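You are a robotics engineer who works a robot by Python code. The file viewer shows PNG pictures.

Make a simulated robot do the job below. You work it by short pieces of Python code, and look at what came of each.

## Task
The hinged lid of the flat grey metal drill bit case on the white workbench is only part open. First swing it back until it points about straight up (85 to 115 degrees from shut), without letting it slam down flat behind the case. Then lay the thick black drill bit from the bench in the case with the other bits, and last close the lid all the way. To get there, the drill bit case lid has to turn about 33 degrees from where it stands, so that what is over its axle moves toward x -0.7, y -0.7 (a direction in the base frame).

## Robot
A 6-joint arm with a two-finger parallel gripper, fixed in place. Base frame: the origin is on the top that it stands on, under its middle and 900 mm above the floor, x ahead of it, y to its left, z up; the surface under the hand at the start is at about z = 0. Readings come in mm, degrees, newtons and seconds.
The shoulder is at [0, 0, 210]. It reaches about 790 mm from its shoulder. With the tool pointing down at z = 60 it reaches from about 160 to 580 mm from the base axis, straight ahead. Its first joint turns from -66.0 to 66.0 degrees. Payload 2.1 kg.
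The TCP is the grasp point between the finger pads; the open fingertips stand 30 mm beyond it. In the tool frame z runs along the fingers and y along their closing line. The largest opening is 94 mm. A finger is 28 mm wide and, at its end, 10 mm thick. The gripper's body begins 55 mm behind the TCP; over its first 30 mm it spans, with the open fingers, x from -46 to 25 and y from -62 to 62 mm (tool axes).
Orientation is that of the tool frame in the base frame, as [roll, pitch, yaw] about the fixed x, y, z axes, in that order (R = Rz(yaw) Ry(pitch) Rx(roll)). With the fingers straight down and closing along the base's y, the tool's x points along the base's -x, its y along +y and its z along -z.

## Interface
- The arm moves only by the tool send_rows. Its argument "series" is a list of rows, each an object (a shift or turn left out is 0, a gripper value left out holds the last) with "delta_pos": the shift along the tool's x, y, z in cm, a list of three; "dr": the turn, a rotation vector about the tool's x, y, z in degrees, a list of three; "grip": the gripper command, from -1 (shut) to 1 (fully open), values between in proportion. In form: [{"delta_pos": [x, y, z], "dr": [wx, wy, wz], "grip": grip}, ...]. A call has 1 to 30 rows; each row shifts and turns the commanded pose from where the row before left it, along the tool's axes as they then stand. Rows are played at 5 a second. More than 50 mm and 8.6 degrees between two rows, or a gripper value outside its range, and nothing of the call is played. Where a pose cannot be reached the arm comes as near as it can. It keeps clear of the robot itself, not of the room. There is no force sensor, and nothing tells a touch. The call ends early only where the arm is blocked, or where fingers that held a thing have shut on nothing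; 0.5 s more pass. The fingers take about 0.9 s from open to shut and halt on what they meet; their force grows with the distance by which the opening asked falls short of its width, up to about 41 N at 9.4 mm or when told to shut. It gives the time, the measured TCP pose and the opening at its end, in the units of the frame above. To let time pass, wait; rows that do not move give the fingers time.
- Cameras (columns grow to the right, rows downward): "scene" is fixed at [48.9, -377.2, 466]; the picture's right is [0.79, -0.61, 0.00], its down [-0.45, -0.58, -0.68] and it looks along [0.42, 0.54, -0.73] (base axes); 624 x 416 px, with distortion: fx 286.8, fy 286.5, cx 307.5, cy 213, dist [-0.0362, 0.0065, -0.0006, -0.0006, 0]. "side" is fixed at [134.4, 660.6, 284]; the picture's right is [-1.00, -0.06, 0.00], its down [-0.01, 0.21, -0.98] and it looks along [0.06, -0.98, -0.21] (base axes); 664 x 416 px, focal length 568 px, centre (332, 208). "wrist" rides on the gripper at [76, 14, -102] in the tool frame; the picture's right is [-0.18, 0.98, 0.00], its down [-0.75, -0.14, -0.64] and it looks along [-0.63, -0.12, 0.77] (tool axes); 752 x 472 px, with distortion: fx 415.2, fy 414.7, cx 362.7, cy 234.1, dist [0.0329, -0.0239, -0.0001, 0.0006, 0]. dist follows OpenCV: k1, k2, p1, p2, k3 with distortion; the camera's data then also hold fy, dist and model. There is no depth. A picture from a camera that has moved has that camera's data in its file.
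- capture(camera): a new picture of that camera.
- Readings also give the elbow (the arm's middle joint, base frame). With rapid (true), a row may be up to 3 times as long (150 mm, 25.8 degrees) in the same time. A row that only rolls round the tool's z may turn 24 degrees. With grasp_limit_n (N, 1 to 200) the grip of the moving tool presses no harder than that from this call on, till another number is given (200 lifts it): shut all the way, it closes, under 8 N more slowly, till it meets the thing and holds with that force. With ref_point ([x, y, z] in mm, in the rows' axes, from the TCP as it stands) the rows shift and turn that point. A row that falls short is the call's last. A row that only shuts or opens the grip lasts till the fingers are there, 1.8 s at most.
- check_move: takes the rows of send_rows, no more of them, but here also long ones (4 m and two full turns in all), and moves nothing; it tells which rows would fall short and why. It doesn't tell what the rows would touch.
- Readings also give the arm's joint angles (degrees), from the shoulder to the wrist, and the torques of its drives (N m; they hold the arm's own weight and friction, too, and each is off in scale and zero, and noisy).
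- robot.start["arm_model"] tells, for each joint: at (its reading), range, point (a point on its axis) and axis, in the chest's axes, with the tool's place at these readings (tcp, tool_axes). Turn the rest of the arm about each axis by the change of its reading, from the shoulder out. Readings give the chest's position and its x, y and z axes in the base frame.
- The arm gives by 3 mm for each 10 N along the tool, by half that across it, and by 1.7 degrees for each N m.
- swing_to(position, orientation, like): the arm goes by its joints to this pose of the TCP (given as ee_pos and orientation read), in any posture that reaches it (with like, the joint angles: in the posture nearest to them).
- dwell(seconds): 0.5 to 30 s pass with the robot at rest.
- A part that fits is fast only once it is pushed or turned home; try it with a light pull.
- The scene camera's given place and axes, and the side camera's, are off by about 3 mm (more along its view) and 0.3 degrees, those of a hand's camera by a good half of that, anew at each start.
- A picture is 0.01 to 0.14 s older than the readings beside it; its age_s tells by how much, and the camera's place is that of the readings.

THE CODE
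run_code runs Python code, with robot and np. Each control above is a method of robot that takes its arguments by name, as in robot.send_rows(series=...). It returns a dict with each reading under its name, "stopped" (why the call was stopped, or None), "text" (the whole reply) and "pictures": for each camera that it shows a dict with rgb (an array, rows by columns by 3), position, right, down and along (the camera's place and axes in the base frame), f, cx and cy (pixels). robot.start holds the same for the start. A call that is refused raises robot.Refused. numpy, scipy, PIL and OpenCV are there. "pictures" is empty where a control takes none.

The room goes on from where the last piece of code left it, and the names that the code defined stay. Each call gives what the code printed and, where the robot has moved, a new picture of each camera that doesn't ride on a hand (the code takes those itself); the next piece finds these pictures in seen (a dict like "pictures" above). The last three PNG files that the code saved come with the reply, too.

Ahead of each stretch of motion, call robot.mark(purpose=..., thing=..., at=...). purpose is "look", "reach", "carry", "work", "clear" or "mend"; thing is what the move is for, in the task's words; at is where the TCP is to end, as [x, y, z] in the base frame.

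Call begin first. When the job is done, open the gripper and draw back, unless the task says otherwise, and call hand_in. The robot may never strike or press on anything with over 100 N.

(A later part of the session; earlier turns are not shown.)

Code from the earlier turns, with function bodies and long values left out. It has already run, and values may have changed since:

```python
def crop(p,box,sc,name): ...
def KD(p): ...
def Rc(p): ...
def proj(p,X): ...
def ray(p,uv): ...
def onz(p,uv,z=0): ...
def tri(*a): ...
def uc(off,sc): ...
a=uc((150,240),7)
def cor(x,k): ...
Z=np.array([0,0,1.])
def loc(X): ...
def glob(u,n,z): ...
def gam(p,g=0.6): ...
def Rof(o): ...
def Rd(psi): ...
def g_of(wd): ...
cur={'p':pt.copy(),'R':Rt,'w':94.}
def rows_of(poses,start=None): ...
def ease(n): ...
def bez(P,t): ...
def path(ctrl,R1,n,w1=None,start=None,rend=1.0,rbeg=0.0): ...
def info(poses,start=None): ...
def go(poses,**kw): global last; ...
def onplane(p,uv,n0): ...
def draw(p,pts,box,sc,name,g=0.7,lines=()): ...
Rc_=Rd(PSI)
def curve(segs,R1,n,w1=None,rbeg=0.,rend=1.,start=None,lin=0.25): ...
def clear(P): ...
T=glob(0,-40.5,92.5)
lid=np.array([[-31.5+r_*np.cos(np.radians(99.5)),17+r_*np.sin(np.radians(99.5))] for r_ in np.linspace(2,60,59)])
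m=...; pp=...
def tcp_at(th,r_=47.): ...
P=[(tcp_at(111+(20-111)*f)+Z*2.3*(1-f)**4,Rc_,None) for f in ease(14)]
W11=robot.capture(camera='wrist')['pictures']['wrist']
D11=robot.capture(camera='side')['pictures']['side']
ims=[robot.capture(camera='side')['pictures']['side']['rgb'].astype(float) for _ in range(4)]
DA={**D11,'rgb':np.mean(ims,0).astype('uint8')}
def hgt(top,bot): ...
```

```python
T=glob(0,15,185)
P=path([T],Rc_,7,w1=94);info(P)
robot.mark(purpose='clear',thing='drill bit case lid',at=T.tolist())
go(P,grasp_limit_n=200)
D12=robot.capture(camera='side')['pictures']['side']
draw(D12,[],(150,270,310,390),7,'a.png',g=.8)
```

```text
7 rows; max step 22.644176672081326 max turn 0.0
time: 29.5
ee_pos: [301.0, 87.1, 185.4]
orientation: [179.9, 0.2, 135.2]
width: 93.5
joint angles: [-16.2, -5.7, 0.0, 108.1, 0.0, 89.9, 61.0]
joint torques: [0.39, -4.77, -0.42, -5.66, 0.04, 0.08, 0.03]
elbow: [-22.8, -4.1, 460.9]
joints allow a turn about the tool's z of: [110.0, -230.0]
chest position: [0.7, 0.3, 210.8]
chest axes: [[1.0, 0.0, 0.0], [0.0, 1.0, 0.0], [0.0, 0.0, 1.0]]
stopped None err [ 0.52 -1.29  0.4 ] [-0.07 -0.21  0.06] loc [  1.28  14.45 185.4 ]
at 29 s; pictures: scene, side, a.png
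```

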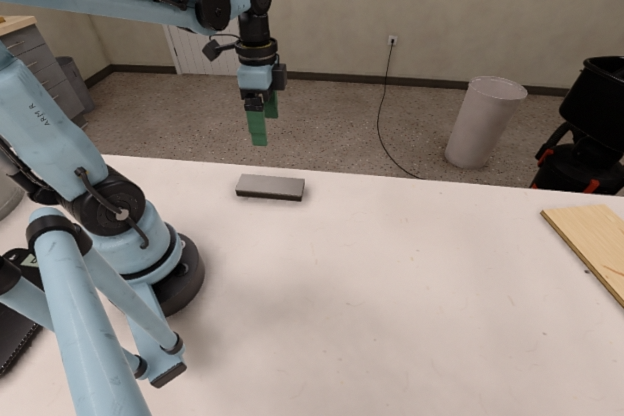

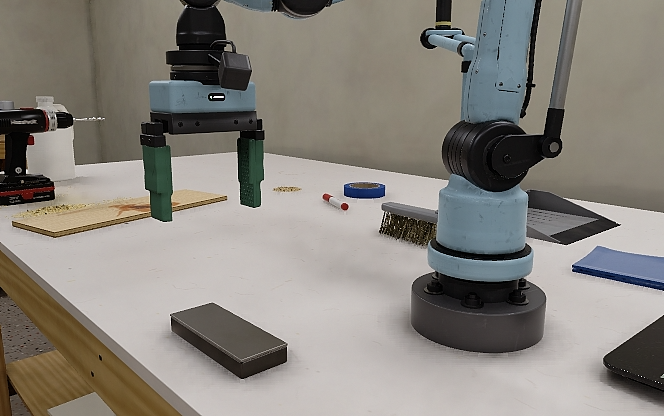

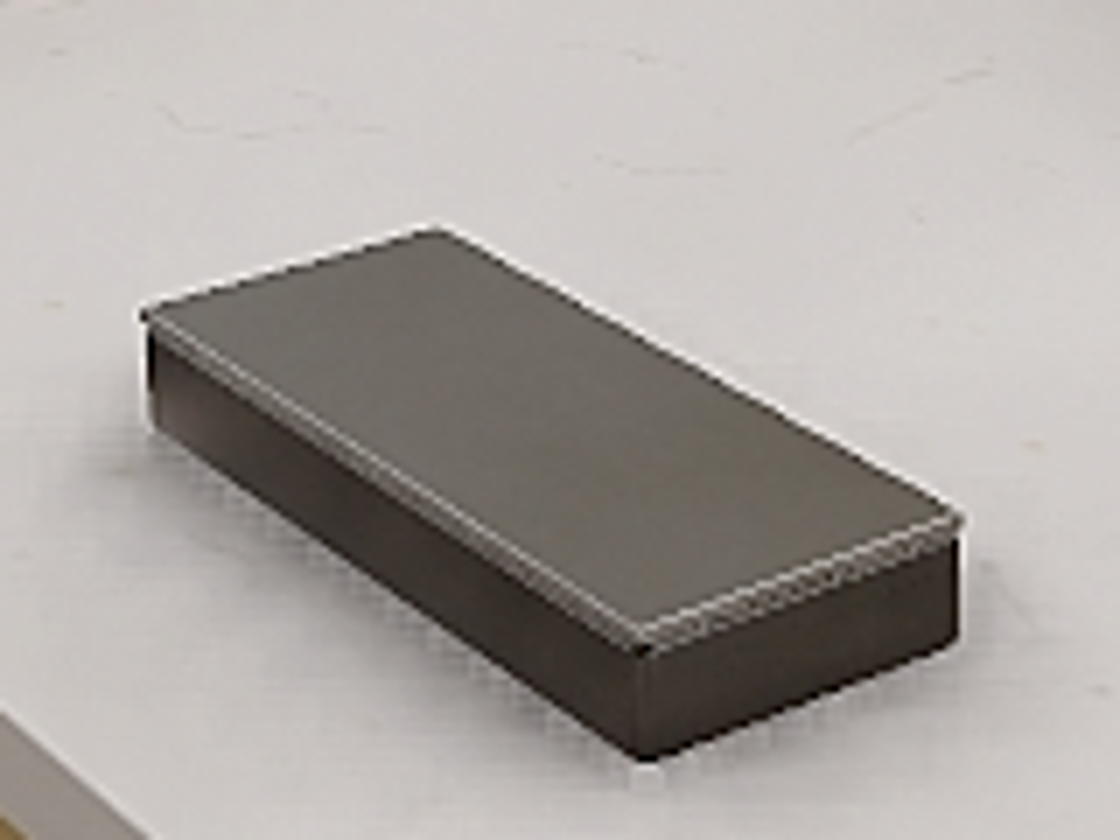

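Request:
hand_in()

```text
Handed in.
```

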